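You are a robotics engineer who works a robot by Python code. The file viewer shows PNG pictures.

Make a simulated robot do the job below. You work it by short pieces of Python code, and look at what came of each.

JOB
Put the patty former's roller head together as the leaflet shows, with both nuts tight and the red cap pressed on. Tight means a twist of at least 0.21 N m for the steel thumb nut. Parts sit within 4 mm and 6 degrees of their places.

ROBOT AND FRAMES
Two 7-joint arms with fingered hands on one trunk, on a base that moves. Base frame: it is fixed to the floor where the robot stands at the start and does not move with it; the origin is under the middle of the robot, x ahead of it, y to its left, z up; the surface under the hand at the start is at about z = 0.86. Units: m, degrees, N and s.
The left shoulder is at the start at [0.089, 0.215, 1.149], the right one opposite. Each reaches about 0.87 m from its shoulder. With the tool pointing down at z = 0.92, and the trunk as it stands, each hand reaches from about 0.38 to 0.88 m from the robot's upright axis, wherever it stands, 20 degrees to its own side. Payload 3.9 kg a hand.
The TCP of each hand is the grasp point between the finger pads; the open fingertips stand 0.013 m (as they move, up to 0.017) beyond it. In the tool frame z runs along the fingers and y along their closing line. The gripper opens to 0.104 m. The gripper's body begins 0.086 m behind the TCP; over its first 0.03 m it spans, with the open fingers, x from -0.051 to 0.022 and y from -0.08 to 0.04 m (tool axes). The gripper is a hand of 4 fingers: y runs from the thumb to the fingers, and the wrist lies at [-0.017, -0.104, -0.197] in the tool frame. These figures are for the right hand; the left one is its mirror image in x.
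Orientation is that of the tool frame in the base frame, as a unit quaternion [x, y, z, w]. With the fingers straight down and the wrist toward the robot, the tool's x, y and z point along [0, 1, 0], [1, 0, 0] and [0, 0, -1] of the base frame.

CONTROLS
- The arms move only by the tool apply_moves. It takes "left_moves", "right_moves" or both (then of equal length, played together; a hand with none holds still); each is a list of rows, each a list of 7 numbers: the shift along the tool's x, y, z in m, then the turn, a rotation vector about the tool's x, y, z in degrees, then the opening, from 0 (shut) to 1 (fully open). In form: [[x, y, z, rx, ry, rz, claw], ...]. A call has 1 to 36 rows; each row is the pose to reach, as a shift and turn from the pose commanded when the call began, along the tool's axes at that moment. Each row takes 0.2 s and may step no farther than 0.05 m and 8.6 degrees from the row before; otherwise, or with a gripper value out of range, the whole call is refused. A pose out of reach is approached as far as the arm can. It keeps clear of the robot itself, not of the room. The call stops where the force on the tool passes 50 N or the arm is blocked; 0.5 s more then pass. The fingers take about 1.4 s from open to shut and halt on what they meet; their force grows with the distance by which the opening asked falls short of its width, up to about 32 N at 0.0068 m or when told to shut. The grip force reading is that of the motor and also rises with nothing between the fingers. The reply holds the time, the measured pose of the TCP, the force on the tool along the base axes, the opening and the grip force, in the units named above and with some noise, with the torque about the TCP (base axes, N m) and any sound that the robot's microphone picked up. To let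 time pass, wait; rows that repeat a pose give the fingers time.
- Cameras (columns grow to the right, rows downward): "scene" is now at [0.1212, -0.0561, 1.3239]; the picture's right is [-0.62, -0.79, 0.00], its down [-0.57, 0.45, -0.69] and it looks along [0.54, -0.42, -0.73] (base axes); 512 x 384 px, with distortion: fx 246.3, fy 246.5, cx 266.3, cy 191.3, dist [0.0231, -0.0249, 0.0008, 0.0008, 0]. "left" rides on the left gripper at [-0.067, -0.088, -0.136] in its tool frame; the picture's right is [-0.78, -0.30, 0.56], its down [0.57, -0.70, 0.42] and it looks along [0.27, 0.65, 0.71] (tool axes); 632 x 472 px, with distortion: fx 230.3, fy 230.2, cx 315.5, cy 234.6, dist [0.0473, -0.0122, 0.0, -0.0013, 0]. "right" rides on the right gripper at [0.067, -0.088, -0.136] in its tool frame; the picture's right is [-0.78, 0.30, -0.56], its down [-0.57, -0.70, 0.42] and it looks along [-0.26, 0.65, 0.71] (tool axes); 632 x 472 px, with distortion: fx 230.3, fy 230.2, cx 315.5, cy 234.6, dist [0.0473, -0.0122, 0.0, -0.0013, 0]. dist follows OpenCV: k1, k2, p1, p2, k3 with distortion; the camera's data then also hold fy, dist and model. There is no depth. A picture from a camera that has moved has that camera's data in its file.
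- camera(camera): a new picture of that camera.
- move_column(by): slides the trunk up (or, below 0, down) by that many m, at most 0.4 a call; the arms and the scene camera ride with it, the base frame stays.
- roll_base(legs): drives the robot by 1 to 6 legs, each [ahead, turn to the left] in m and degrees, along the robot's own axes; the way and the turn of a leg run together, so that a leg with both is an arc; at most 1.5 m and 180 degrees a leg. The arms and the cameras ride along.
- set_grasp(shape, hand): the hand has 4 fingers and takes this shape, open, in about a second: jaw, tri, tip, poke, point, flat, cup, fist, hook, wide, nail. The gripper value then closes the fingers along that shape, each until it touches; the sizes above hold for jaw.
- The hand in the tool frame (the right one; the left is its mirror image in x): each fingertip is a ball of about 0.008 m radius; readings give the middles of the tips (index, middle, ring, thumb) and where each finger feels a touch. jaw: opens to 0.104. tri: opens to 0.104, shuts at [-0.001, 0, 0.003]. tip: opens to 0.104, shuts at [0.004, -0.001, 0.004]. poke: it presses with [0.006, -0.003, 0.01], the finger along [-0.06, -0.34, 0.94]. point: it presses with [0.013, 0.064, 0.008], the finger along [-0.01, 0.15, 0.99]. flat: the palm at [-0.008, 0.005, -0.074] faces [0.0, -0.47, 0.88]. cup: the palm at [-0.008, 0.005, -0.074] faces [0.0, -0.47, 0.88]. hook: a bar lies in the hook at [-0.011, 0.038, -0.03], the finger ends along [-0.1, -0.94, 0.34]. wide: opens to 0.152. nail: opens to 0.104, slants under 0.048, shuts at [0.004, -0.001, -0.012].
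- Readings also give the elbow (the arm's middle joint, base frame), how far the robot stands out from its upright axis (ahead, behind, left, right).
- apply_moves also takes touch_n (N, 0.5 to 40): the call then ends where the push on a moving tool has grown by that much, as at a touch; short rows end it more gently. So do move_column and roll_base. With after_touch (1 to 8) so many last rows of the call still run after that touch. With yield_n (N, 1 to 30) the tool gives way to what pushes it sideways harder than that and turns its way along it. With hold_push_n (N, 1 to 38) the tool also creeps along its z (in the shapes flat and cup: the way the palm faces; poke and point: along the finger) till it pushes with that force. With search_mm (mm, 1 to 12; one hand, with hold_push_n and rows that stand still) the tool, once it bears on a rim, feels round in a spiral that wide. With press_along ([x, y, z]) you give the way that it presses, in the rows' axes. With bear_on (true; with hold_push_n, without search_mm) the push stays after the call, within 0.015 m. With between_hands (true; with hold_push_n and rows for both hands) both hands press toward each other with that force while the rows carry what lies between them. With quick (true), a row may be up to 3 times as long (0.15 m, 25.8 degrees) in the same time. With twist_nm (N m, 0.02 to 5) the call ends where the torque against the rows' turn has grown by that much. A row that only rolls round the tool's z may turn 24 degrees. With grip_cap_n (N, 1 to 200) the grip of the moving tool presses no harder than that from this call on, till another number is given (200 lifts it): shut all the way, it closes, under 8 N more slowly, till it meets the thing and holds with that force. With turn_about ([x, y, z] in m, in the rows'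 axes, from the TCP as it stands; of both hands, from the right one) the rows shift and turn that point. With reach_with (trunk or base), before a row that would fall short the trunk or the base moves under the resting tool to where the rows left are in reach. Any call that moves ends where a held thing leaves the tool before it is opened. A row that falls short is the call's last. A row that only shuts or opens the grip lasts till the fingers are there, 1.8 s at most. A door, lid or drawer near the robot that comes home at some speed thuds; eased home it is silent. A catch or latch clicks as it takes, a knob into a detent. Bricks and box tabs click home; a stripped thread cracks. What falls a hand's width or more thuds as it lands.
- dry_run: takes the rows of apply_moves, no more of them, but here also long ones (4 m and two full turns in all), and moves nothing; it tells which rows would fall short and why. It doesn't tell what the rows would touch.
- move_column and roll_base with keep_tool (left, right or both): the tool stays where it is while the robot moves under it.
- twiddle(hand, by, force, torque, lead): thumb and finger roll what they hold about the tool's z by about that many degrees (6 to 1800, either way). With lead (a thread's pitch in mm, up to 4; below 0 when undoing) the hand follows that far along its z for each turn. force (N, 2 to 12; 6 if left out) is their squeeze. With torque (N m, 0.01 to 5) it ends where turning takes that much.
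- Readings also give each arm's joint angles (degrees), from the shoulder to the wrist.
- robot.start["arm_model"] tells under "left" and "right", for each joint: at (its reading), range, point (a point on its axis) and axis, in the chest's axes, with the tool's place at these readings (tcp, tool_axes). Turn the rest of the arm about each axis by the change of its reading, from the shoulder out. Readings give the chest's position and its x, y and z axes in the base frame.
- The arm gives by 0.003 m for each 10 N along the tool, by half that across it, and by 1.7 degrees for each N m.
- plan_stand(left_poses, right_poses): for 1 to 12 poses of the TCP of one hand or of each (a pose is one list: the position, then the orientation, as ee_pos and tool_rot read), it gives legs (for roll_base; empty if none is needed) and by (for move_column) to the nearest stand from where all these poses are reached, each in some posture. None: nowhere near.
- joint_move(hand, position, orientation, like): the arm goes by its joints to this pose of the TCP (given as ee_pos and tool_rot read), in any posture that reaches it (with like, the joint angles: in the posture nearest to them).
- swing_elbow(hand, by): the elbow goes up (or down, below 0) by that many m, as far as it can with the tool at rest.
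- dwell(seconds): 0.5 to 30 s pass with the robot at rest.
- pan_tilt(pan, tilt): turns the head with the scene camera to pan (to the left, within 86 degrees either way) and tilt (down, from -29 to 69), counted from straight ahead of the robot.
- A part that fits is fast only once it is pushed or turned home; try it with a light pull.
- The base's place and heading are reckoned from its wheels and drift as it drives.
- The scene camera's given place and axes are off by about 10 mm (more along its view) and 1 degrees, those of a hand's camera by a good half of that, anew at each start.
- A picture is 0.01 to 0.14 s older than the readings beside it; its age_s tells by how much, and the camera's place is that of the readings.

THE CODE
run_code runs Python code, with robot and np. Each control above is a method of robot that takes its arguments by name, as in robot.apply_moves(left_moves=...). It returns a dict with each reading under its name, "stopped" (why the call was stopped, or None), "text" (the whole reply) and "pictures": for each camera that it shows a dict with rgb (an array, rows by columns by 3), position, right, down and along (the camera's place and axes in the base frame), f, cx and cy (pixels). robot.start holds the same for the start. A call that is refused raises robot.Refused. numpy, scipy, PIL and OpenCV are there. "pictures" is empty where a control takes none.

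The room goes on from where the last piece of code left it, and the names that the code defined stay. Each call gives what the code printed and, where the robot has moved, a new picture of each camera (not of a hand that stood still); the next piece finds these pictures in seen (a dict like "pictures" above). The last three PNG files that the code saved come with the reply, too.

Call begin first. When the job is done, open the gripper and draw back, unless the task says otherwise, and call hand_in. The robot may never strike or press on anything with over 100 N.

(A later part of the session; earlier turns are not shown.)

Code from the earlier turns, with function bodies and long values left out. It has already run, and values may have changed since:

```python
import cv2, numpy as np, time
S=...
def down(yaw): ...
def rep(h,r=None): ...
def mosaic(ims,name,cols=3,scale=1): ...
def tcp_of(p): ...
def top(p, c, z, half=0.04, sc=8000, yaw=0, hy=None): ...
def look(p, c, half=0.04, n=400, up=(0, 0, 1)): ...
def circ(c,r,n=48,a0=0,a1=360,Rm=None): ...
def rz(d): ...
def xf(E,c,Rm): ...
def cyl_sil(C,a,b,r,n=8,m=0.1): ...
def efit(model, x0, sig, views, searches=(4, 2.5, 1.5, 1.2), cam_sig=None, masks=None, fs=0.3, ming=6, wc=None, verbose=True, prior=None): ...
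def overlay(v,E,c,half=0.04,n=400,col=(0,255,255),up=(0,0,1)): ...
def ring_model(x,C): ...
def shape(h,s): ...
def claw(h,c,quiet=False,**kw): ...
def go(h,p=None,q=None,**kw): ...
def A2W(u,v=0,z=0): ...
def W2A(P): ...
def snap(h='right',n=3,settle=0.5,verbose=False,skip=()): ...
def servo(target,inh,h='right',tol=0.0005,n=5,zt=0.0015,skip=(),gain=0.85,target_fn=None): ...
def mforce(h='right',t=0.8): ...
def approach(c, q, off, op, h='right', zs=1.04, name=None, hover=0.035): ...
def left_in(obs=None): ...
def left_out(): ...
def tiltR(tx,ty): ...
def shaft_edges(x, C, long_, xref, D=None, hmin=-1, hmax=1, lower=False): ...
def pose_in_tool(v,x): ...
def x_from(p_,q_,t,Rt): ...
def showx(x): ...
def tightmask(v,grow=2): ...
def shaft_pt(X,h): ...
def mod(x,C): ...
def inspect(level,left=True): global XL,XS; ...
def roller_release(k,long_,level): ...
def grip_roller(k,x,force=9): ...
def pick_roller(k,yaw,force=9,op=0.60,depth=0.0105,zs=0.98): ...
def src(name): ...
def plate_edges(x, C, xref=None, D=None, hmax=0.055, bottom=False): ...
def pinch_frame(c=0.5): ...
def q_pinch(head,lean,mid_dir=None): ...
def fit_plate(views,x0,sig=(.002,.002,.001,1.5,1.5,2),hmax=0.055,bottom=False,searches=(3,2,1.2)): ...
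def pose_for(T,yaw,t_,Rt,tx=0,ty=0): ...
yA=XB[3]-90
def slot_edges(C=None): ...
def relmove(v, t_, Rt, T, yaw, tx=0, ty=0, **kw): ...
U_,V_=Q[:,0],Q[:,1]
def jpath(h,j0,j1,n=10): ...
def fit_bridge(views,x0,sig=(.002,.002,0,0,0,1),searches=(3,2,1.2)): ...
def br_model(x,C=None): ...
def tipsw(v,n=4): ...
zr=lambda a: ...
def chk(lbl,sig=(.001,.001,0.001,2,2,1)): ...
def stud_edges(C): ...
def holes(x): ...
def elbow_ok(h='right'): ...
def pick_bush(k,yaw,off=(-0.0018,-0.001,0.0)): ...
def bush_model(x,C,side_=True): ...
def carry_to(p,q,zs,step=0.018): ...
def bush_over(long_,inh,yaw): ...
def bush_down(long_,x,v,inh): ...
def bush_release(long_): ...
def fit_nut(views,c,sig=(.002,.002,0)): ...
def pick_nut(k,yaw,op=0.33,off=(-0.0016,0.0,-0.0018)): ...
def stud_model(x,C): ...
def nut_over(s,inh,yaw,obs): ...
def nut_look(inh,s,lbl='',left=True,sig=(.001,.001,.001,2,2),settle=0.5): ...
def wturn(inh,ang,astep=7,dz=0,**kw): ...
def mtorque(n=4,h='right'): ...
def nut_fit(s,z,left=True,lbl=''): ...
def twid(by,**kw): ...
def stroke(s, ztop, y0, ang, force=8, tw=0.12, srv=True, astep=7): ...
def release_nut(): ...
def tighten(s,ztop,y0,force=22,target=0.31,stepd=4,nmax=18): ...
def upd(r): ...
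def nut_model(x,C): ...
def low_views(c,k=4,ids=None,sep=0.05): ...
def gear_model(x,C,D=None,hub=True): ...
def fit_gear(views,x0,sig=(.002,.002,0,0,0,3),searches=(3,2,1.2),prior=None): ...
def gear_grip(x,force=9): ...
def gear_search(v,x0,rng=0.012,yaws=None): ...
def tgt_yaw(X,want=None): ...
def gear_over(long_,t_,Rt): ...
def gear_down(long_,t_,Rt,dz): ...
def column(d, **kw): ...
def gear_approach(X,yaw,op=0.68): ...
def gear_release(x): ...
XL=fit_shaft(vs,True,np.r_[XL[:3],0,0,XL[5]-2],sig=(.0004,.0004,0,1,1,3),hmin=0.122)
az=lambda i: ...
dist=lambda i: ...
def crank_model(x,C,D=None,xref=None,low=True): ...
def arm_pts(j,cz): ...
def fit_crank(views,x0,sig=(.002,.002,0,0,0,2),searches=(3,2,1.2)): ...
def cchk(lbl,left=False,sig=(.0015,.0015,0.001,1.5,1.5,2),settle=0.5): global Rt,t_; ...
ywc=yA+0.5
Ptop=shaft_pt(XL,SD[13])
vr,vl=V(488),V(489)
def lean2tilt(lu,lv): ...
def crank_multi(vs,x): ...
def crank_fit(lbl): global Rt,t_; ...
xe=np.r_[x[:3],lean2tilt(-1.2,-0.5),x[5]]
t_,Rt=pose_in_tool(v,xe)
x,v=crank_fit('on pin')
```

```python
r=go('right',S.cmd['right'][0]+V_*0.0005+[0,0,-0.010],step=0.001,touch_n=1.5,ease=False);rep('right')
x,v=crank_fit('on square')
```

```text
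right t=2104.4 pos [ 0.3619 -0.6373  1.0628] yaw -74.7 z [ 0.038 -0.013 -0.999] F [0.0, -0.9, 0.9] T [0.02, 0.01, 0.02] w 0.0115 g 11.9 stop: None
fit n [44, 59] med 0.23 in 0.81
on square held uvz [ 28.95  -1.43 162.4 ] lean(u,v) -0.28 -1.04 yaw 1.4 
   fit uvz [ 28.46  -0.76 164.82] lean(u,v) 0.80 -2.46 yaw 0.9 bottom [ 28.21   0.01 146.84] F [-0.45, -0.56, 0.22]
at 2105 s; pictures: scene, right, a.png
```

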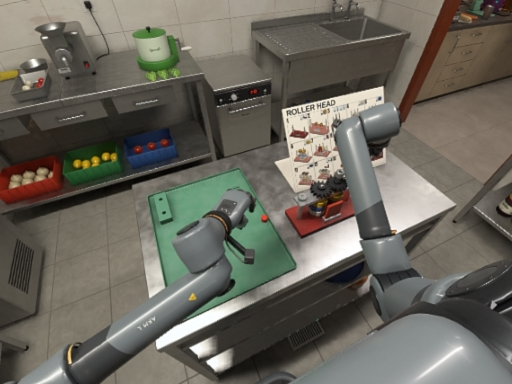

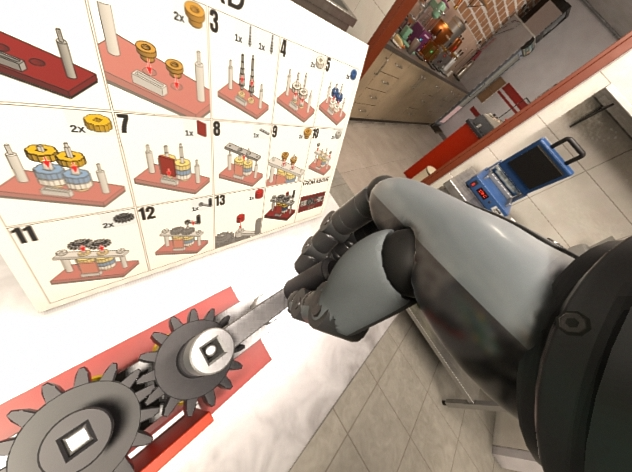

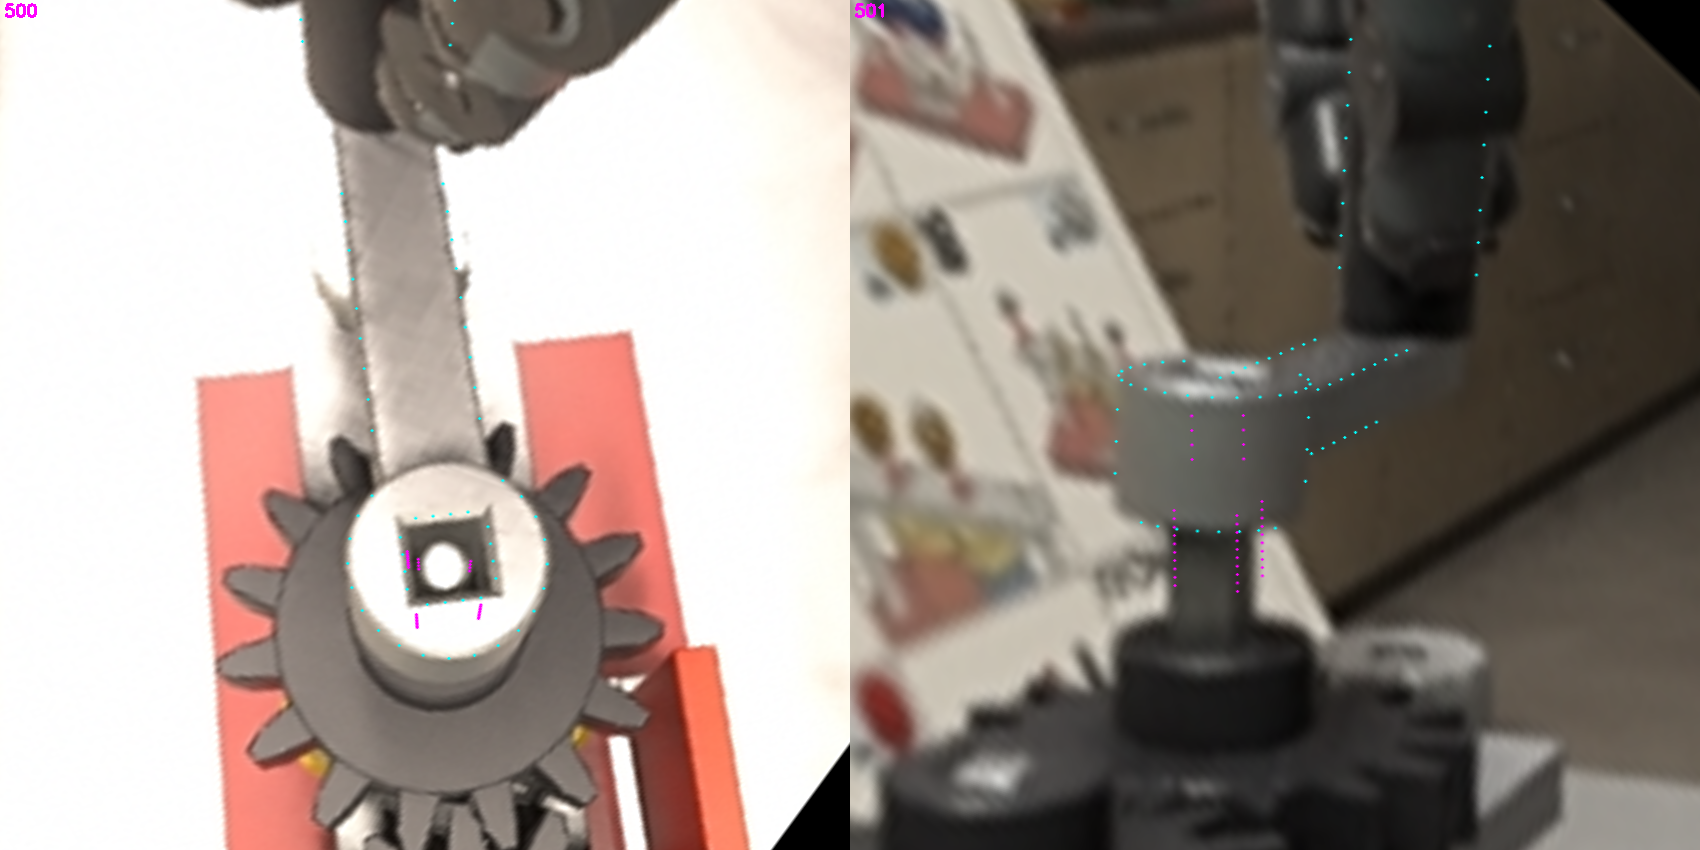

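```python
r=relmove(v,t_,Rt,A2W(0.0298,-0.0006,0.163),ywc+0.4,*lean2tilt(-0.3,-0.6),step=0.001,astep=0.7,touch_n=2,ease=False);rep('right')
r=go('right',S.cmd['right'][0]+[0,0,-0.007],step=0.001,touch_n=1.5,ease=False);rep('right')
x,v=crank_fit('down')
```

```text
right t=2106.0 pos [ 0.3624 -0.6395  1.062 ] yaw -74.5 z [ 0.004 -0.018 -1.   ] F [0.2, -0.6, -0.7] T [0.01, -0.03, 0.01] w 0.0116 g 11.9 stop: None
right t=2107.5 pos [ 0.3608 -0.6399  1.0545] yaw -74.5 z [ 0.005 -0.02  -1.   ] F [0.6, 0.0, -1.0] T [0.0, -0.01, 0.03] w 0.0116 g 12.4 stop: None
fit n [50, 59] med 0.20 in 0.74
down held uvz [ 30.19  -1.95 154.4 ] lean(u,v) -0.22 -0.74 yaw 1.0 
   fit uvz [ 30.27  -0.6  152.96] lean(u,v) -1.16 -0.19 yaw 0.0 bottom [ 30.64  -0.54 134.96] F [0.63, 0.23, -0.49]
at 2108 s; pictures: scene, right, a.png
```

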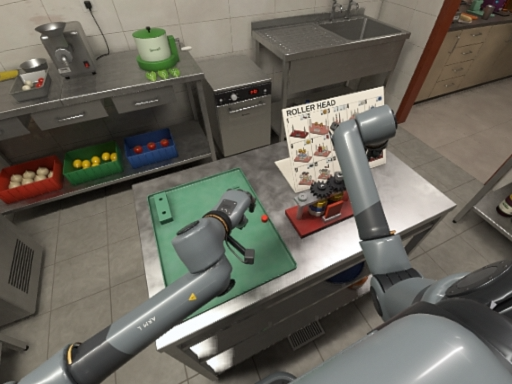

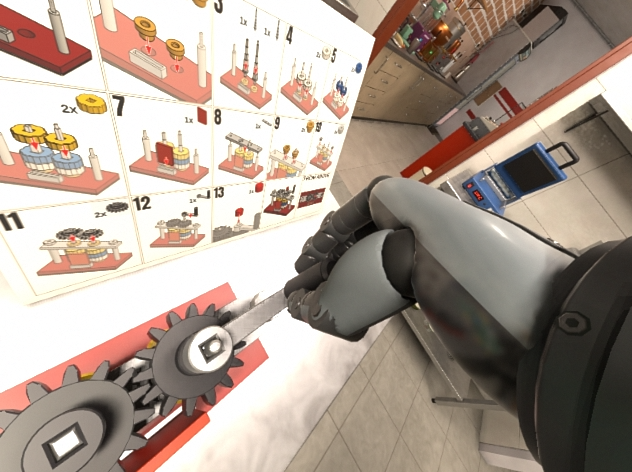

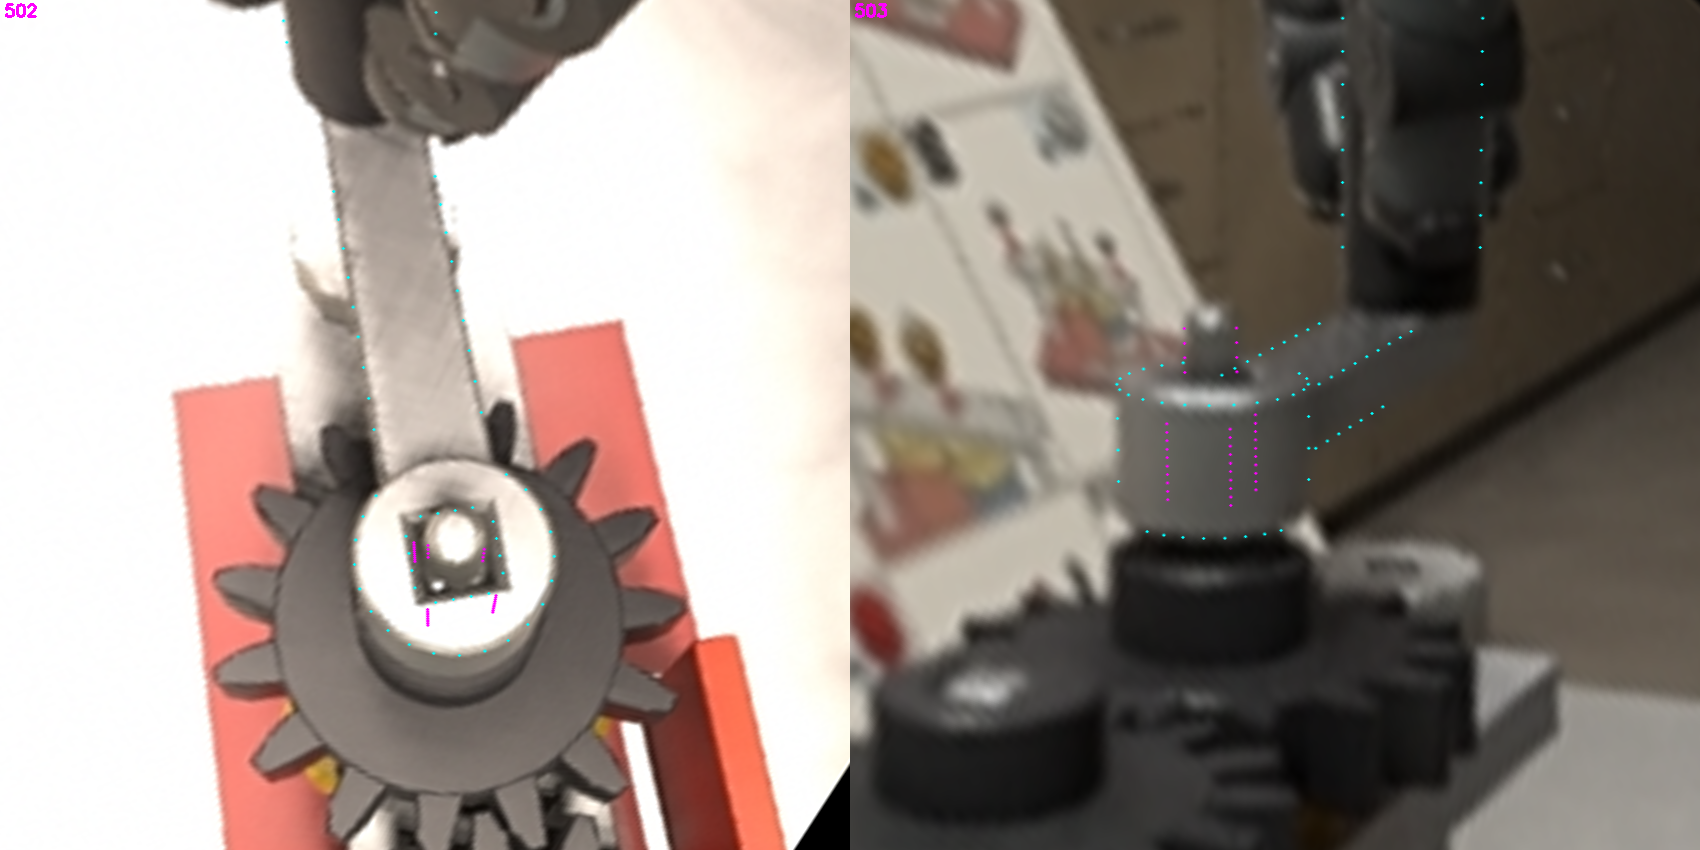

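```python
r=go('right',S.cmd['right'][0]+np.array([0,0,-0.006]),step=0.001,touch_n=1.5,ease=False)
x,v=crank_fit('seat')
print(x)
```

```text
fit n [49, 57] med 0.23 in 0.76
seat held uvz [ 30.16   0.56 148.2 ] lean(u,v) -1.16 -0.10 yaw -0.0 
   fit uvz [ 30.24  -0.25 148.93] lean(u,v) -0.80 0.65 yaw -0.1 bottom [ 30.49  -0.46 130.93] F [-0.06, -0.03, 0.06]
[   0.3783   -0.573     1.0302   -0.6059    0.8359 -105.0591]
at 2110 s; pictures: scene, right, a.png
```

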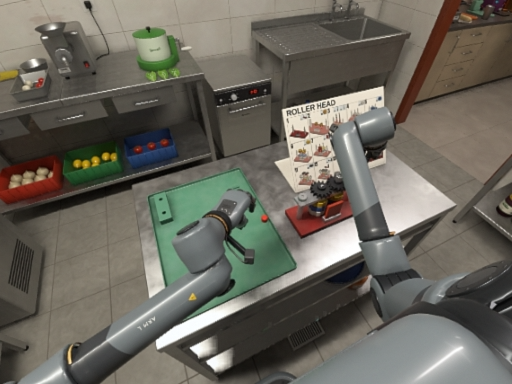

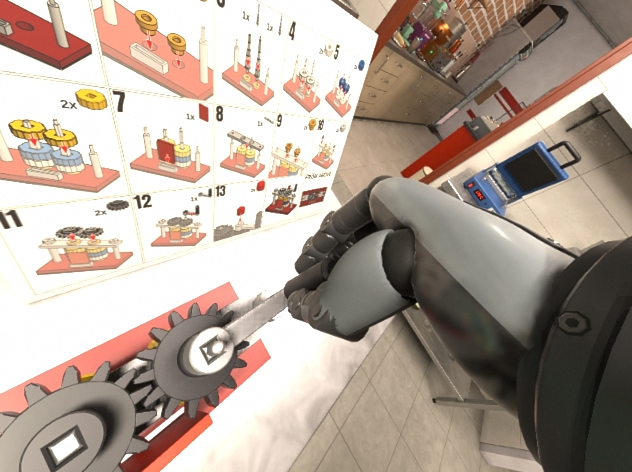

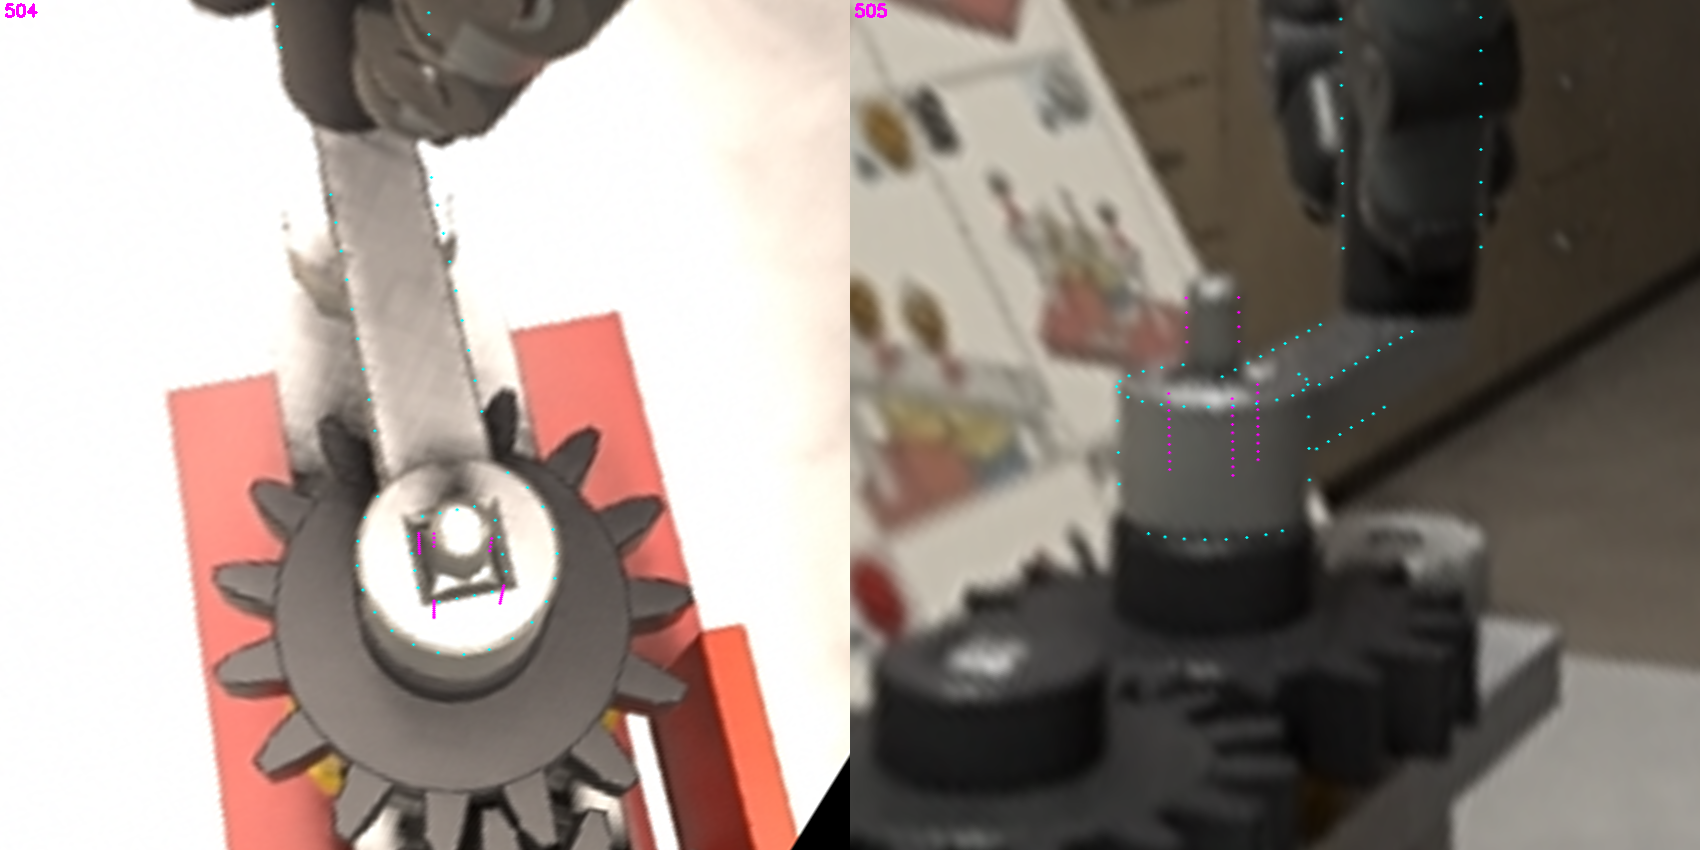

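```python
import inspect
r=claw('right',0.0,grip_cap_n=3)
r=claw('right',0.30)
print(mforce('right') if True else None)
r=go('right',S.cmd['right'][0]+np.array([0,0,0.02]),step=0.003,touch_n=2.5,ease=False)
print(r['stopped'])
```

```text
right t=2110.8 pos [ 0.3621 -0.6398  1.0481] yaw -74.5 z [ 0.004 -0.018 -1.   ] F [0.5, -0.6, 0.2] T [0.01, 0.0, 0.01] w 0.0106 g 4.4 stop: None
right t=2112.2 pos [ 0.3622 -0.64    1.048 ] yaw -74.5 z [ 0.005 -0.02  -1.   ] F [0.3, 0.5, 1.0] T [0.02, 0.04, 0.0] w 0.0285 g 0.1 stop: None
[ 0.07  0.42 -0.32]
None
at 2115 s; pictures: scene, right
```

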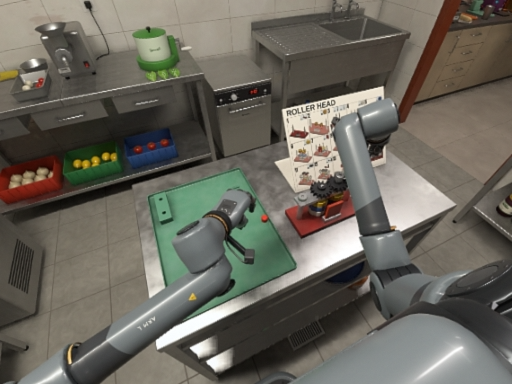

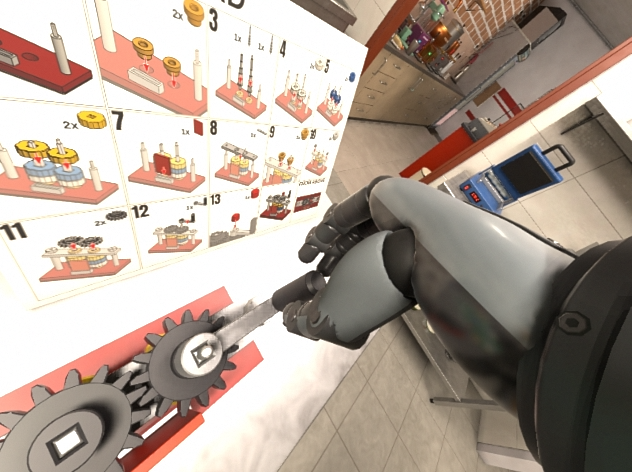

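```python
r=go('right',S.cmd['right'][0]+np.array([0,0,0.045]),step=0.005,touch_n=2.5,ease=False)
print(r['stopped'])
v=snap();vl=snap('left',settle=0)
xc=fit_crank([v,vl],x,sig=(.0015,.0015,0.001,1,1,2),searches=(4,2.5,1.5,1.2))
print(showx(xc))
mosaic([overlay(w,[crank_model(xc,w['position'])],xc[:3]+rz(xc[5])@[0.02,0,-0.01],0.065,850) for w in (v,vl)],'a.png',2)
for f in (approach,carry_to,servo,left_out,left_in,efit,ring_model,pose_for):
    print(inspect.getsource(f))
```

```text
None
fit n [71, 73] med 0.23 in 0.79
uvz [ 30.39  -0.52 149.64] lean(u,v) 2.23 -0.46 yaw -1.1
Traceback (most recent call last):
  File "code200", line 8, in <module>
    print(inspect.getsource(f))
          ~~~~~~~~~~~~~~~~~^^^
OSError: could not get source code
at 2118 s; pictures: scene, right, a.png
```

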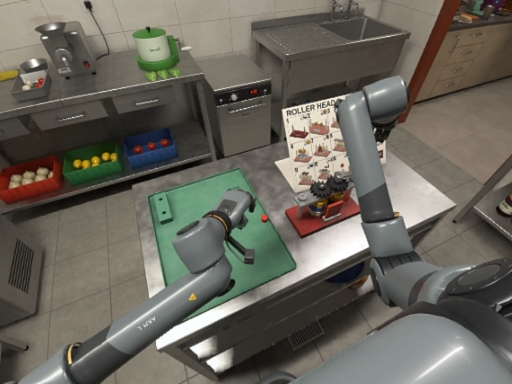

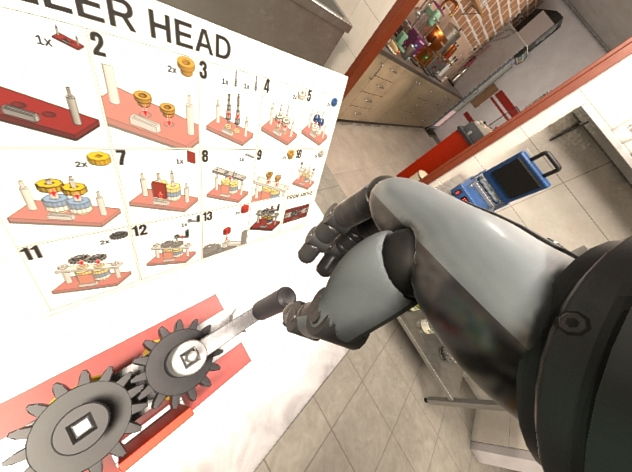

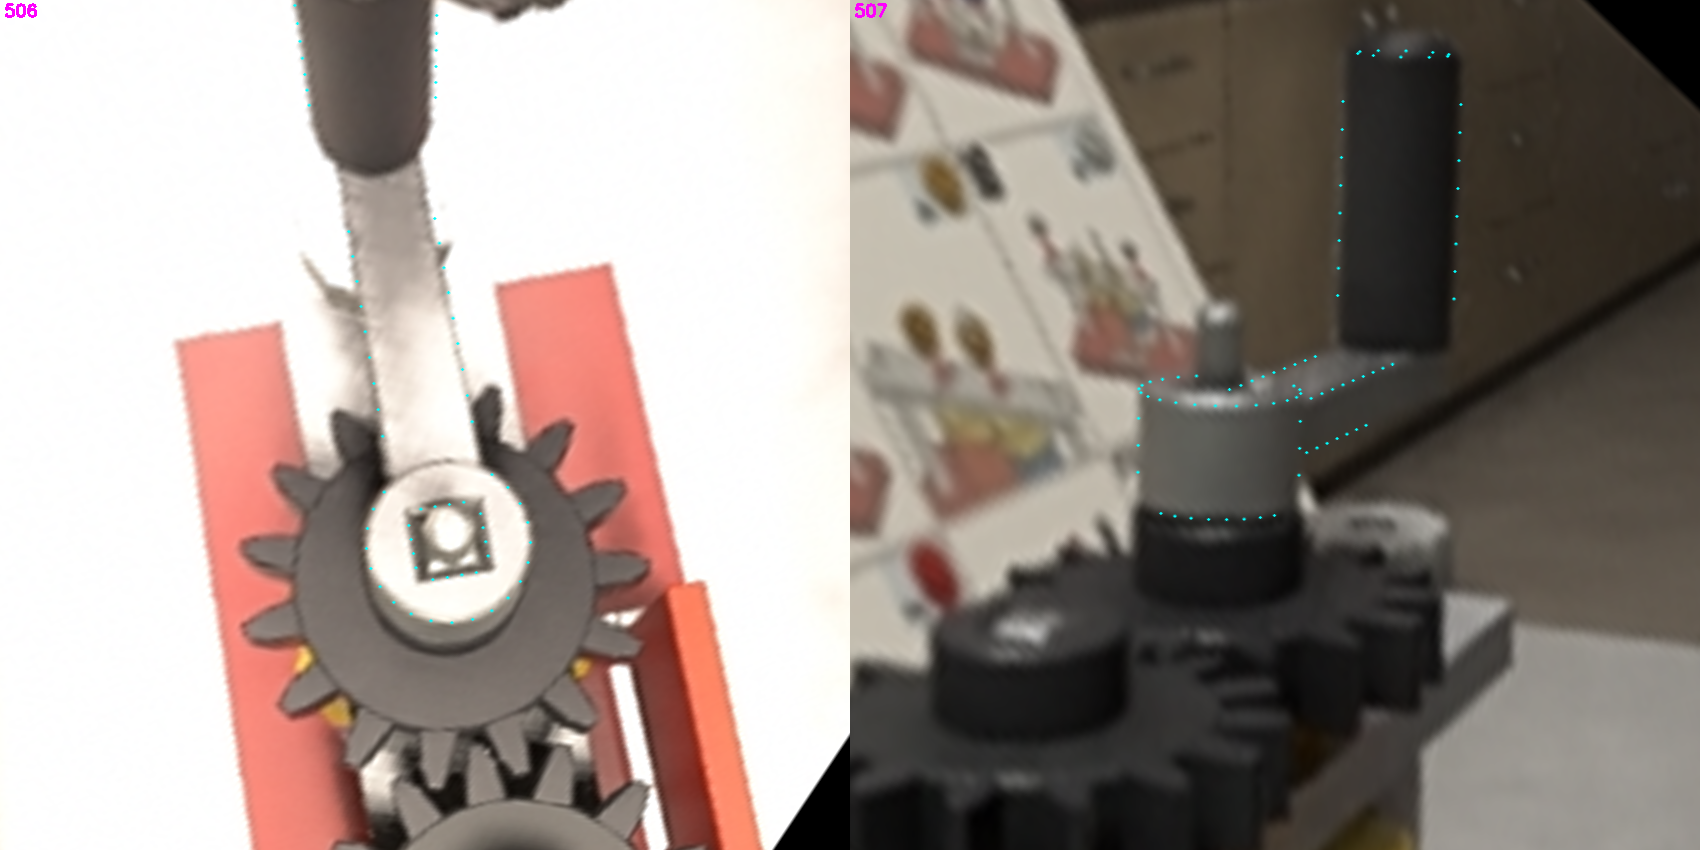

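```python
left_out()
p0=S.cmd['right'][0].copy()
go('right',[p0[0],p0[1],1.135],step=0.012)
w=A2W(-0.20,0.0,0)
print(w)
go('right',[w[0],w[1],1.135],down(-30),step=0.02,astep=5)
elbow_ok()
go('right',[0.47,-0.35,0.99],down(-15),step=0.02,astep=5)
elbow_ok()
v=snap()
c0=np.array([0.4877,-0.367,0.880])
mosaic([look(v,c0,0.05,700),top(v,c0,0.880,0.05,7000)],'a.png',2)
```

```text
[ 0.4379 -0.3506  0.8813]
j [15.3, 12.6, -11.6, 128.9, -3.6, -108.8, 30.5] elbow [0.1016, -0.3113, 1.0727]
j [4.0, 14.9, -14.2, 114.6, 3.8, -79.3, 20.4] elbow [0.0433, -0.3099, 1.0627]
Traceback (most recent call last):
  File "code202", line 12, in <module>
    mosaic([look(v,c0,0.05,700),top(v,c0,0.880,0.05,7000)],'a.png',2)
    ~~~~~~^^^^^^^^^^^^^^^^^^^^^^^^^^^^^^^^^^^^^^^^^^^^^^^^^^^^^^^^^^^
AttributeError: 'tuple' object has no attribute 'shape'
at 2130 s; pictures: scene, right, left
```

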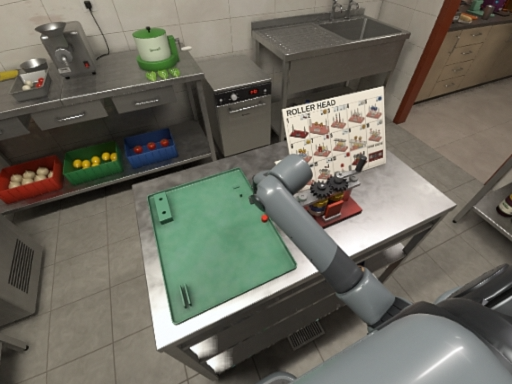

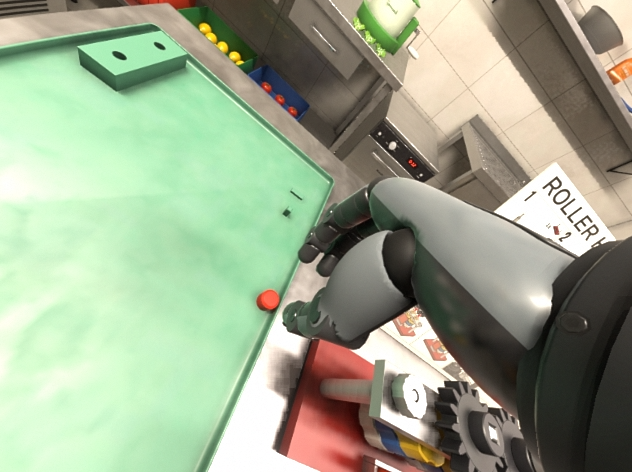

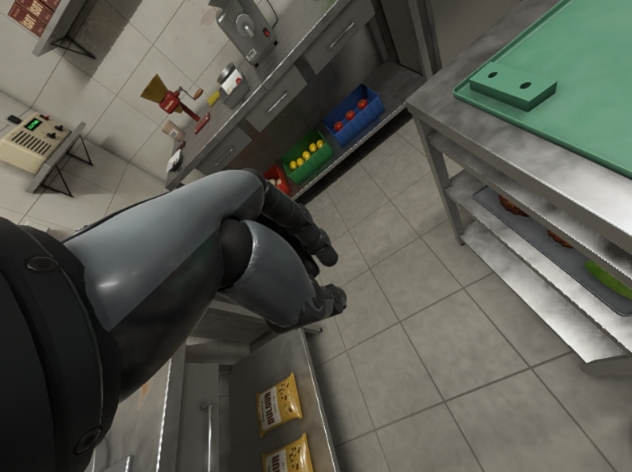

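```python
def im_(o): return o[0] if isinstance(o,tuple) else o
capv=[v]
for p,yw in (([0.50,-0.345,0.95],-15),([0.47,-0.335,0.945],-35),([0.47,-0.36,0.945],10)):
    go('right',p,down(yw),step=0.012,astep=5,touch_n=4)
    capv.append(snap())
    elbow_ok()
mosaic([im_(look(w,c0,0.04,450)) for w in capv]+[im_(top(w,c0,0.880,0.04,5625)) for w in capv],'a.png',4)
print([w['id'] for w in capv],[w['position'].round(3) for w in capv])
```

```text
j [6.9, 13.4, -16.1, 104.5, 2.0, -72.3, 21.8] elbow [0.0582, -0.3047, 1.0638]
j [2.9, 14.1, -23.0, 107.6, -12.3, -78.4, 47.0] elbow [0.0368, -0.3029, 1.0572]
j [4.6, 33.3, -17.9, 110.0, 32.4, -64.2, 2.6] elbow [0.0225, -0.3916, 1.0988]
[508, 509, 510, 511] [array([ 0.405, -0.268,  1.129]), array([ 0.434, -0.262,  1.089]), array([ 0.435, -0.234,  1.085]), array([ 0.375, -0.314,  1.083])]
at 2139 s; pictures: scene, right, a.png
```

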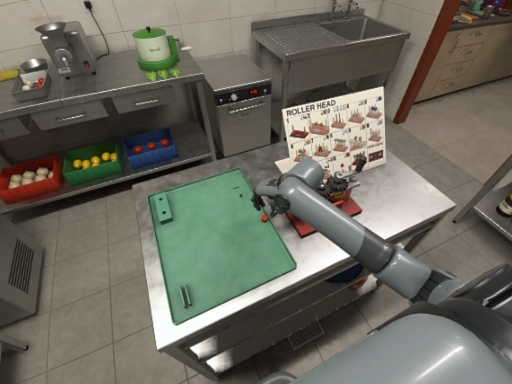

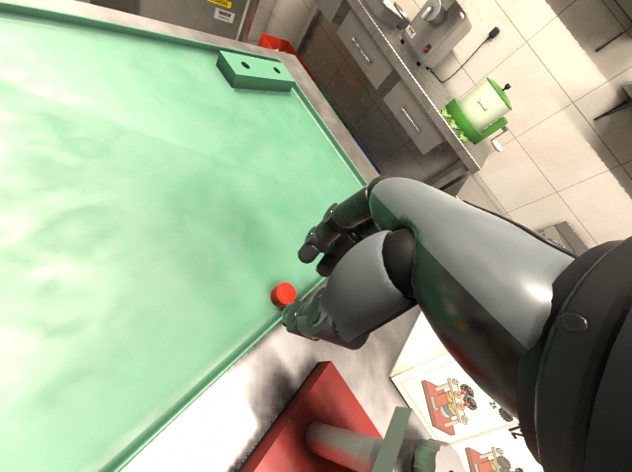

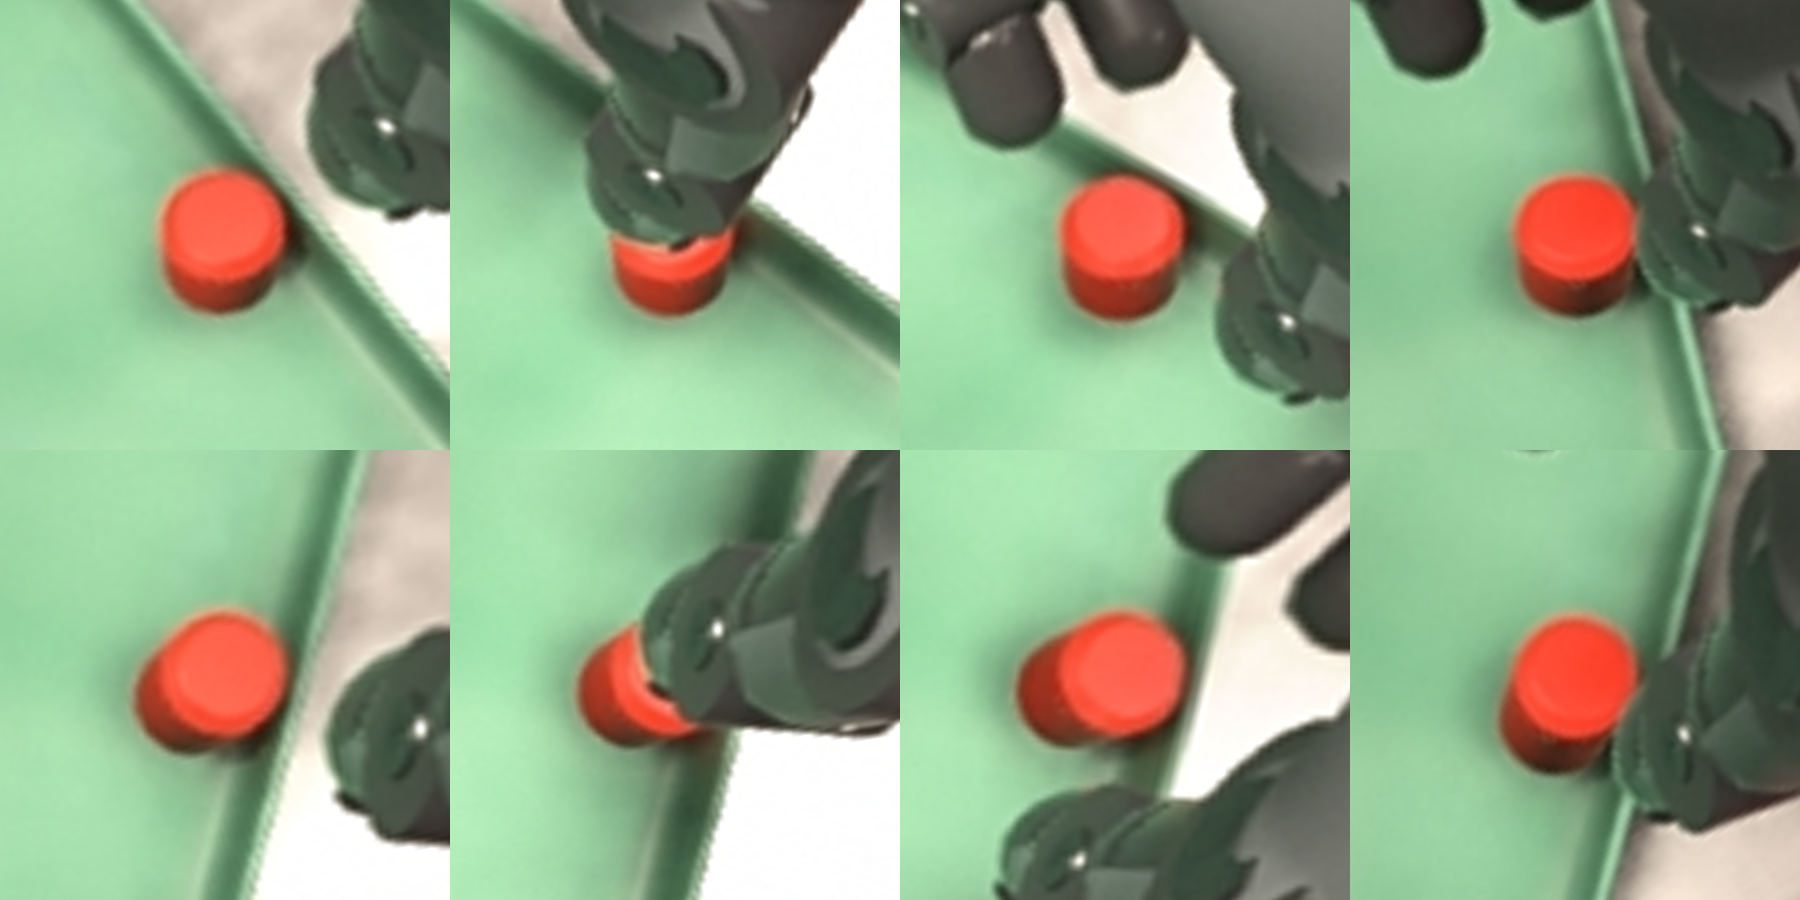

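```python
def cap_model(x,C,D=None,topring=True):
    # x: bottom centre xyz, tilt x, tilt y ; D: r, H, chamfer
    r_,H,ch=CAPD if D is None else D
    Rm=tiltR(x[3],x[4]);Cl=Rm.T@(C-np.array(x[:3]))
    a=np.degrees(np.arctan2(Cl[1],Cl[0]));el=np.degrees(np.arctan2(Cl[2]-H/2,np.linalg.norm(Cl[:2])))
    E=[cyl_sil(Cl,[0,0,0.002],[0,0,H-ch-0.001],r_,5,0.1)]
    if el>0:
        E.append(circ([0,0,0],r_,14,a-70,a+70))
        if el>40:
            E.append(circ([0,0,H-ch],r_,14,a+110,a+250))
        else:
            E.append(circ([0,0,H],r_-ch,14,a+120,a+240))
        if topring: E.append(circ([0,0,H-ch],r_,12,a-65,a+65))
    else:
        E.append(circ([0,0,0],r_,14,a+110,a+250))
        E.append(circ([0,0,H],r_-ch,10,a-50,a+50))
    return xf(np.vstack(E),np.array(x[:3]),Rm)
CAPD=(0.011,0.018,0.002)
def m_(x,C): return cap_model([x[0],x[1],x[2],0,0],C,(x[3],x[4],0.002))
vs=[capv[0],capv[2],capv[3]]
xx,_=efit(m_,[0.4877,-0.367,0.863,0.011,0.018],[.002,.002,.0003,.0005,.002],vs,masks=[tightmask(w) for w in vs],searches=(3,2,1.2))
print(xx)
mosaic([overlay(w,[m_(xx,w['position'])],xx[:3]+[0,0,0.01],0.025,600) for w in vs]+[im_(top(w,xx[:3],0.877,0.03,10000,yaw=-15)) for w in vs],'a.png',3)
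```

```text
fit n [48, 48, 41] med 0.11 in 0.98
[ 0.4887 -0.3677  0.8634  0.0109  0.0162]
at 2139 s; pictures: a.png
```

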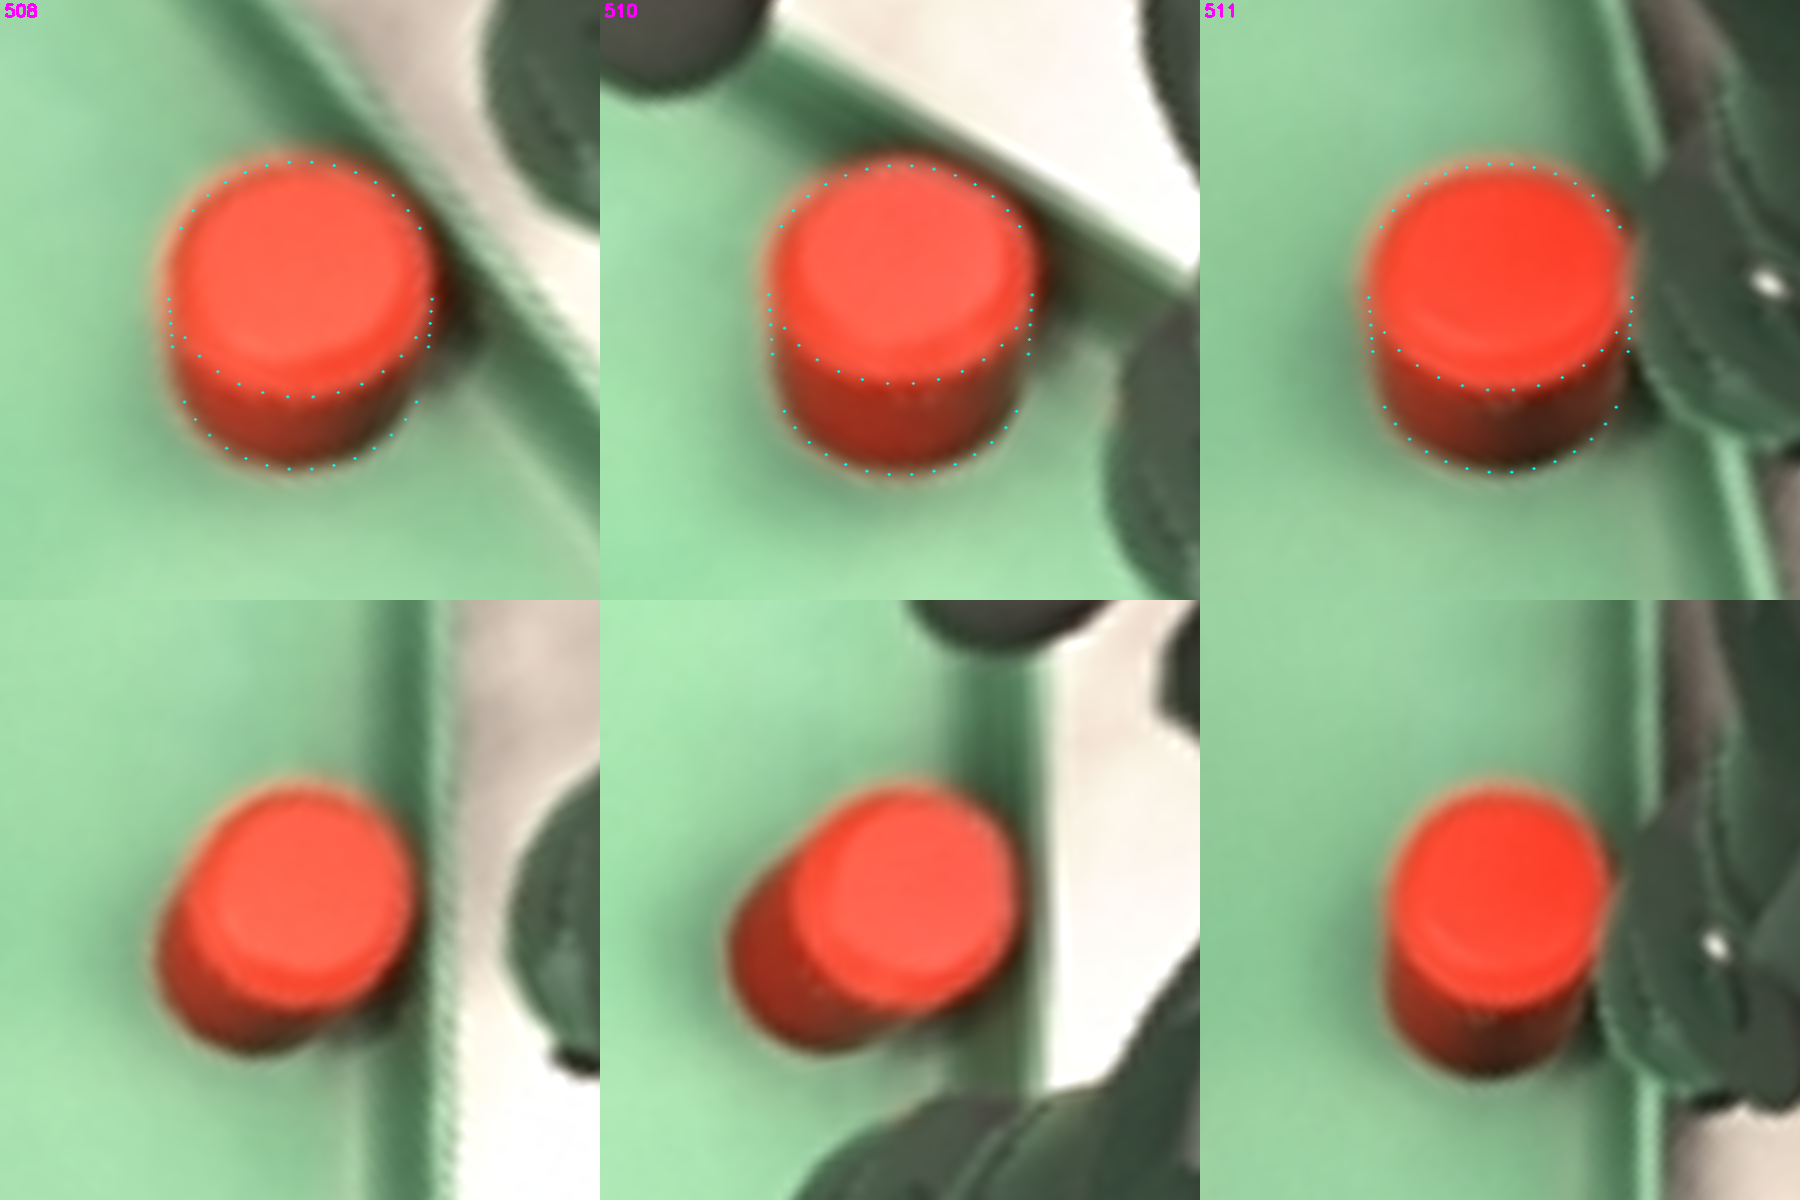

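```python
CAPD=(0.011,0.0165,0.002)
cc=np.array([xx[0],xx[1],0.863])
go('right',[cc[0]-0.005,cc[1]+0.006,0.945],down(-15),step=0.012,astep=5)
shape('right','tip')
claw('right',0.33)
print(S.last['right_fingertips'])
m,d=pinch_frame();print(m,d)
q=q_pinch(-15,0)
print(q.as_matrix())
p=cc+[0,0,0.045]-q.apply(m)
go('right',p,q,step=0.008,touch_n=3)
v=snap()
xc2,_=efit(lambda x,C:cap_model([x[0],x[1],0.863,0,0],C),cc[:2],[.002,.002],[v],masks=[tightmask(v)],searches=(3,2,1.2))
print(xc2, cc)
print(S.last['right_fingertips'])
mosaic([overlay(v,[cap_model([*xc2,0.863,0,0],v['position'])],cc+[0,0,0.02],0.05,800)],'a.png',1)
```

```text
right t=2143.4 pos [ 0.4832 -0.3602  0.9443] yaw -14.8 z [ 0.001  0.006 -1.   ] F [0.4, -0.6, 0.1] T [-0.04, -0.02, 0.01] w 0.0351 g 0.0 stop: None
[[0.0091, 0.024, 0.0037], [-0.0111, -0.004, -0.0448], [-0.0305, -0.0074, -0.0541], [-0.0006, -0.0258, 0.0029]]
[ 0.005  -0.0009  0.0032] [0.1426 0.9896 0.0187]
[[ 0.3939  0.919   0.0181]
 [ 0.9191 -0.3939 -0.0048]
 [ 0.0027  0.0185 -0.9998]]
fit n [44] med 0.08 in 1.00
[ 0.4888 -0.3675] [ 0.4887 -0.3677  0.863 ]
[[0.0091, 0.024, 0.0037], [-0.0111, -0.004, -0.0448], [-0.0298, -0.0073, -0.0535], [-0.0006, -0.0258, 0.0029]]
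at 2146 s; pictures: scene, right, a.png
```

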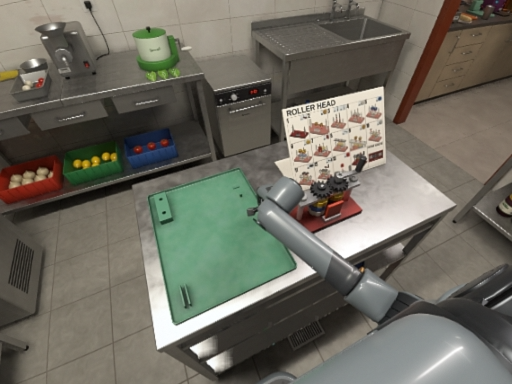

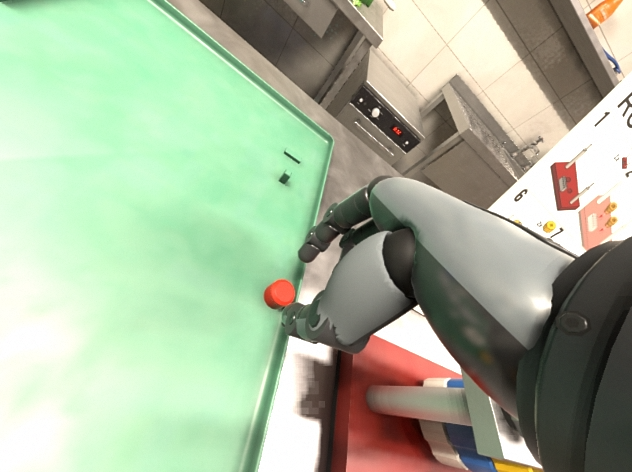

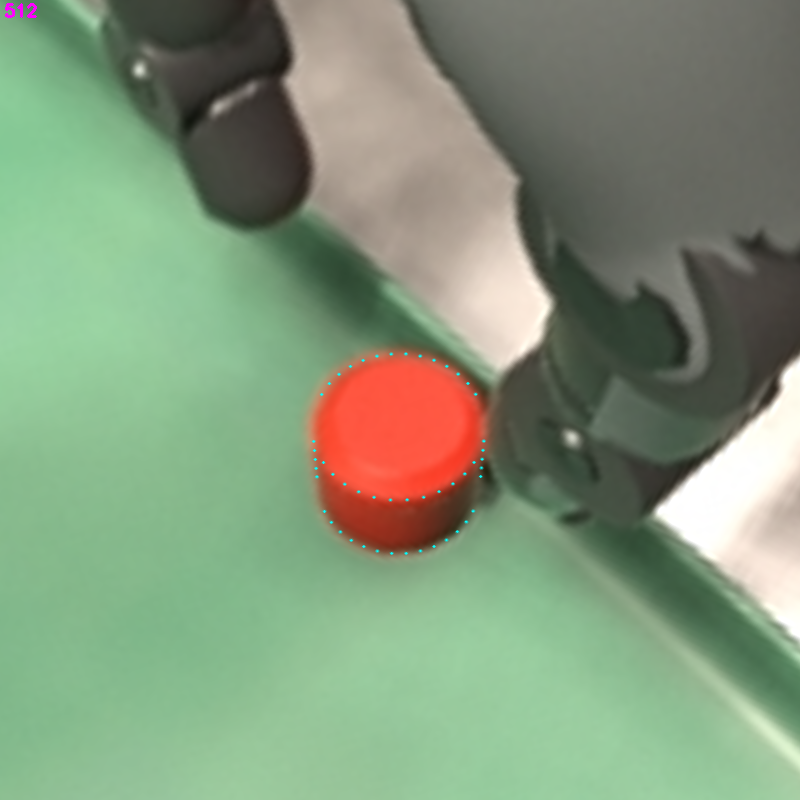

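```python
cc=np.array([xc2[0],xc2[1],0.863])
def mid_now(v):
    p_,q_=tcp_of(v);return p_+q_.apply(m)
for zt in (0.893,0.8737):
    v=snap();e=np.array([cc[0],cc[1],zt])-mid_now(v)
    r=go('right',S.cmd['right'][0]+e,step=0.003,touch_n=2.0,ease=False);print(r['stopped'])
v=snap();print('mid',mid_now(v)-cc, S.last['right_mean force'], S.last['right_fingertips'])
xc3,_=efit(lambda x,C:cap_model([x[0],x[1],0.863,0,0],C),cc[:2],[.002,.002],[v],masks=[tightmask(v)],searches=(3,2,1.2));print(xc3-cc[:2])
mosaic([overlay(v,[cap_model([*xc3,0.863,0,0],v['position'])],cc+[0,0,0.012],0.04,800)],'a.png',1)
```

```text
None
None
mid [-0.002   0.0006  0.0106] [0.21, -0.05, 1.56] [[0.0091, 0.024, 0.0037], [-0.0111, -0.004, -0.0448], [-0.0298, -0.0073, -0.0535], [-0.0004, -0.0249, 0.0031]]
fit n [43] med 0.08 in 1.00
[-0.     -0.0004]
at 2151 s; pictures: scene, right, a.png
```

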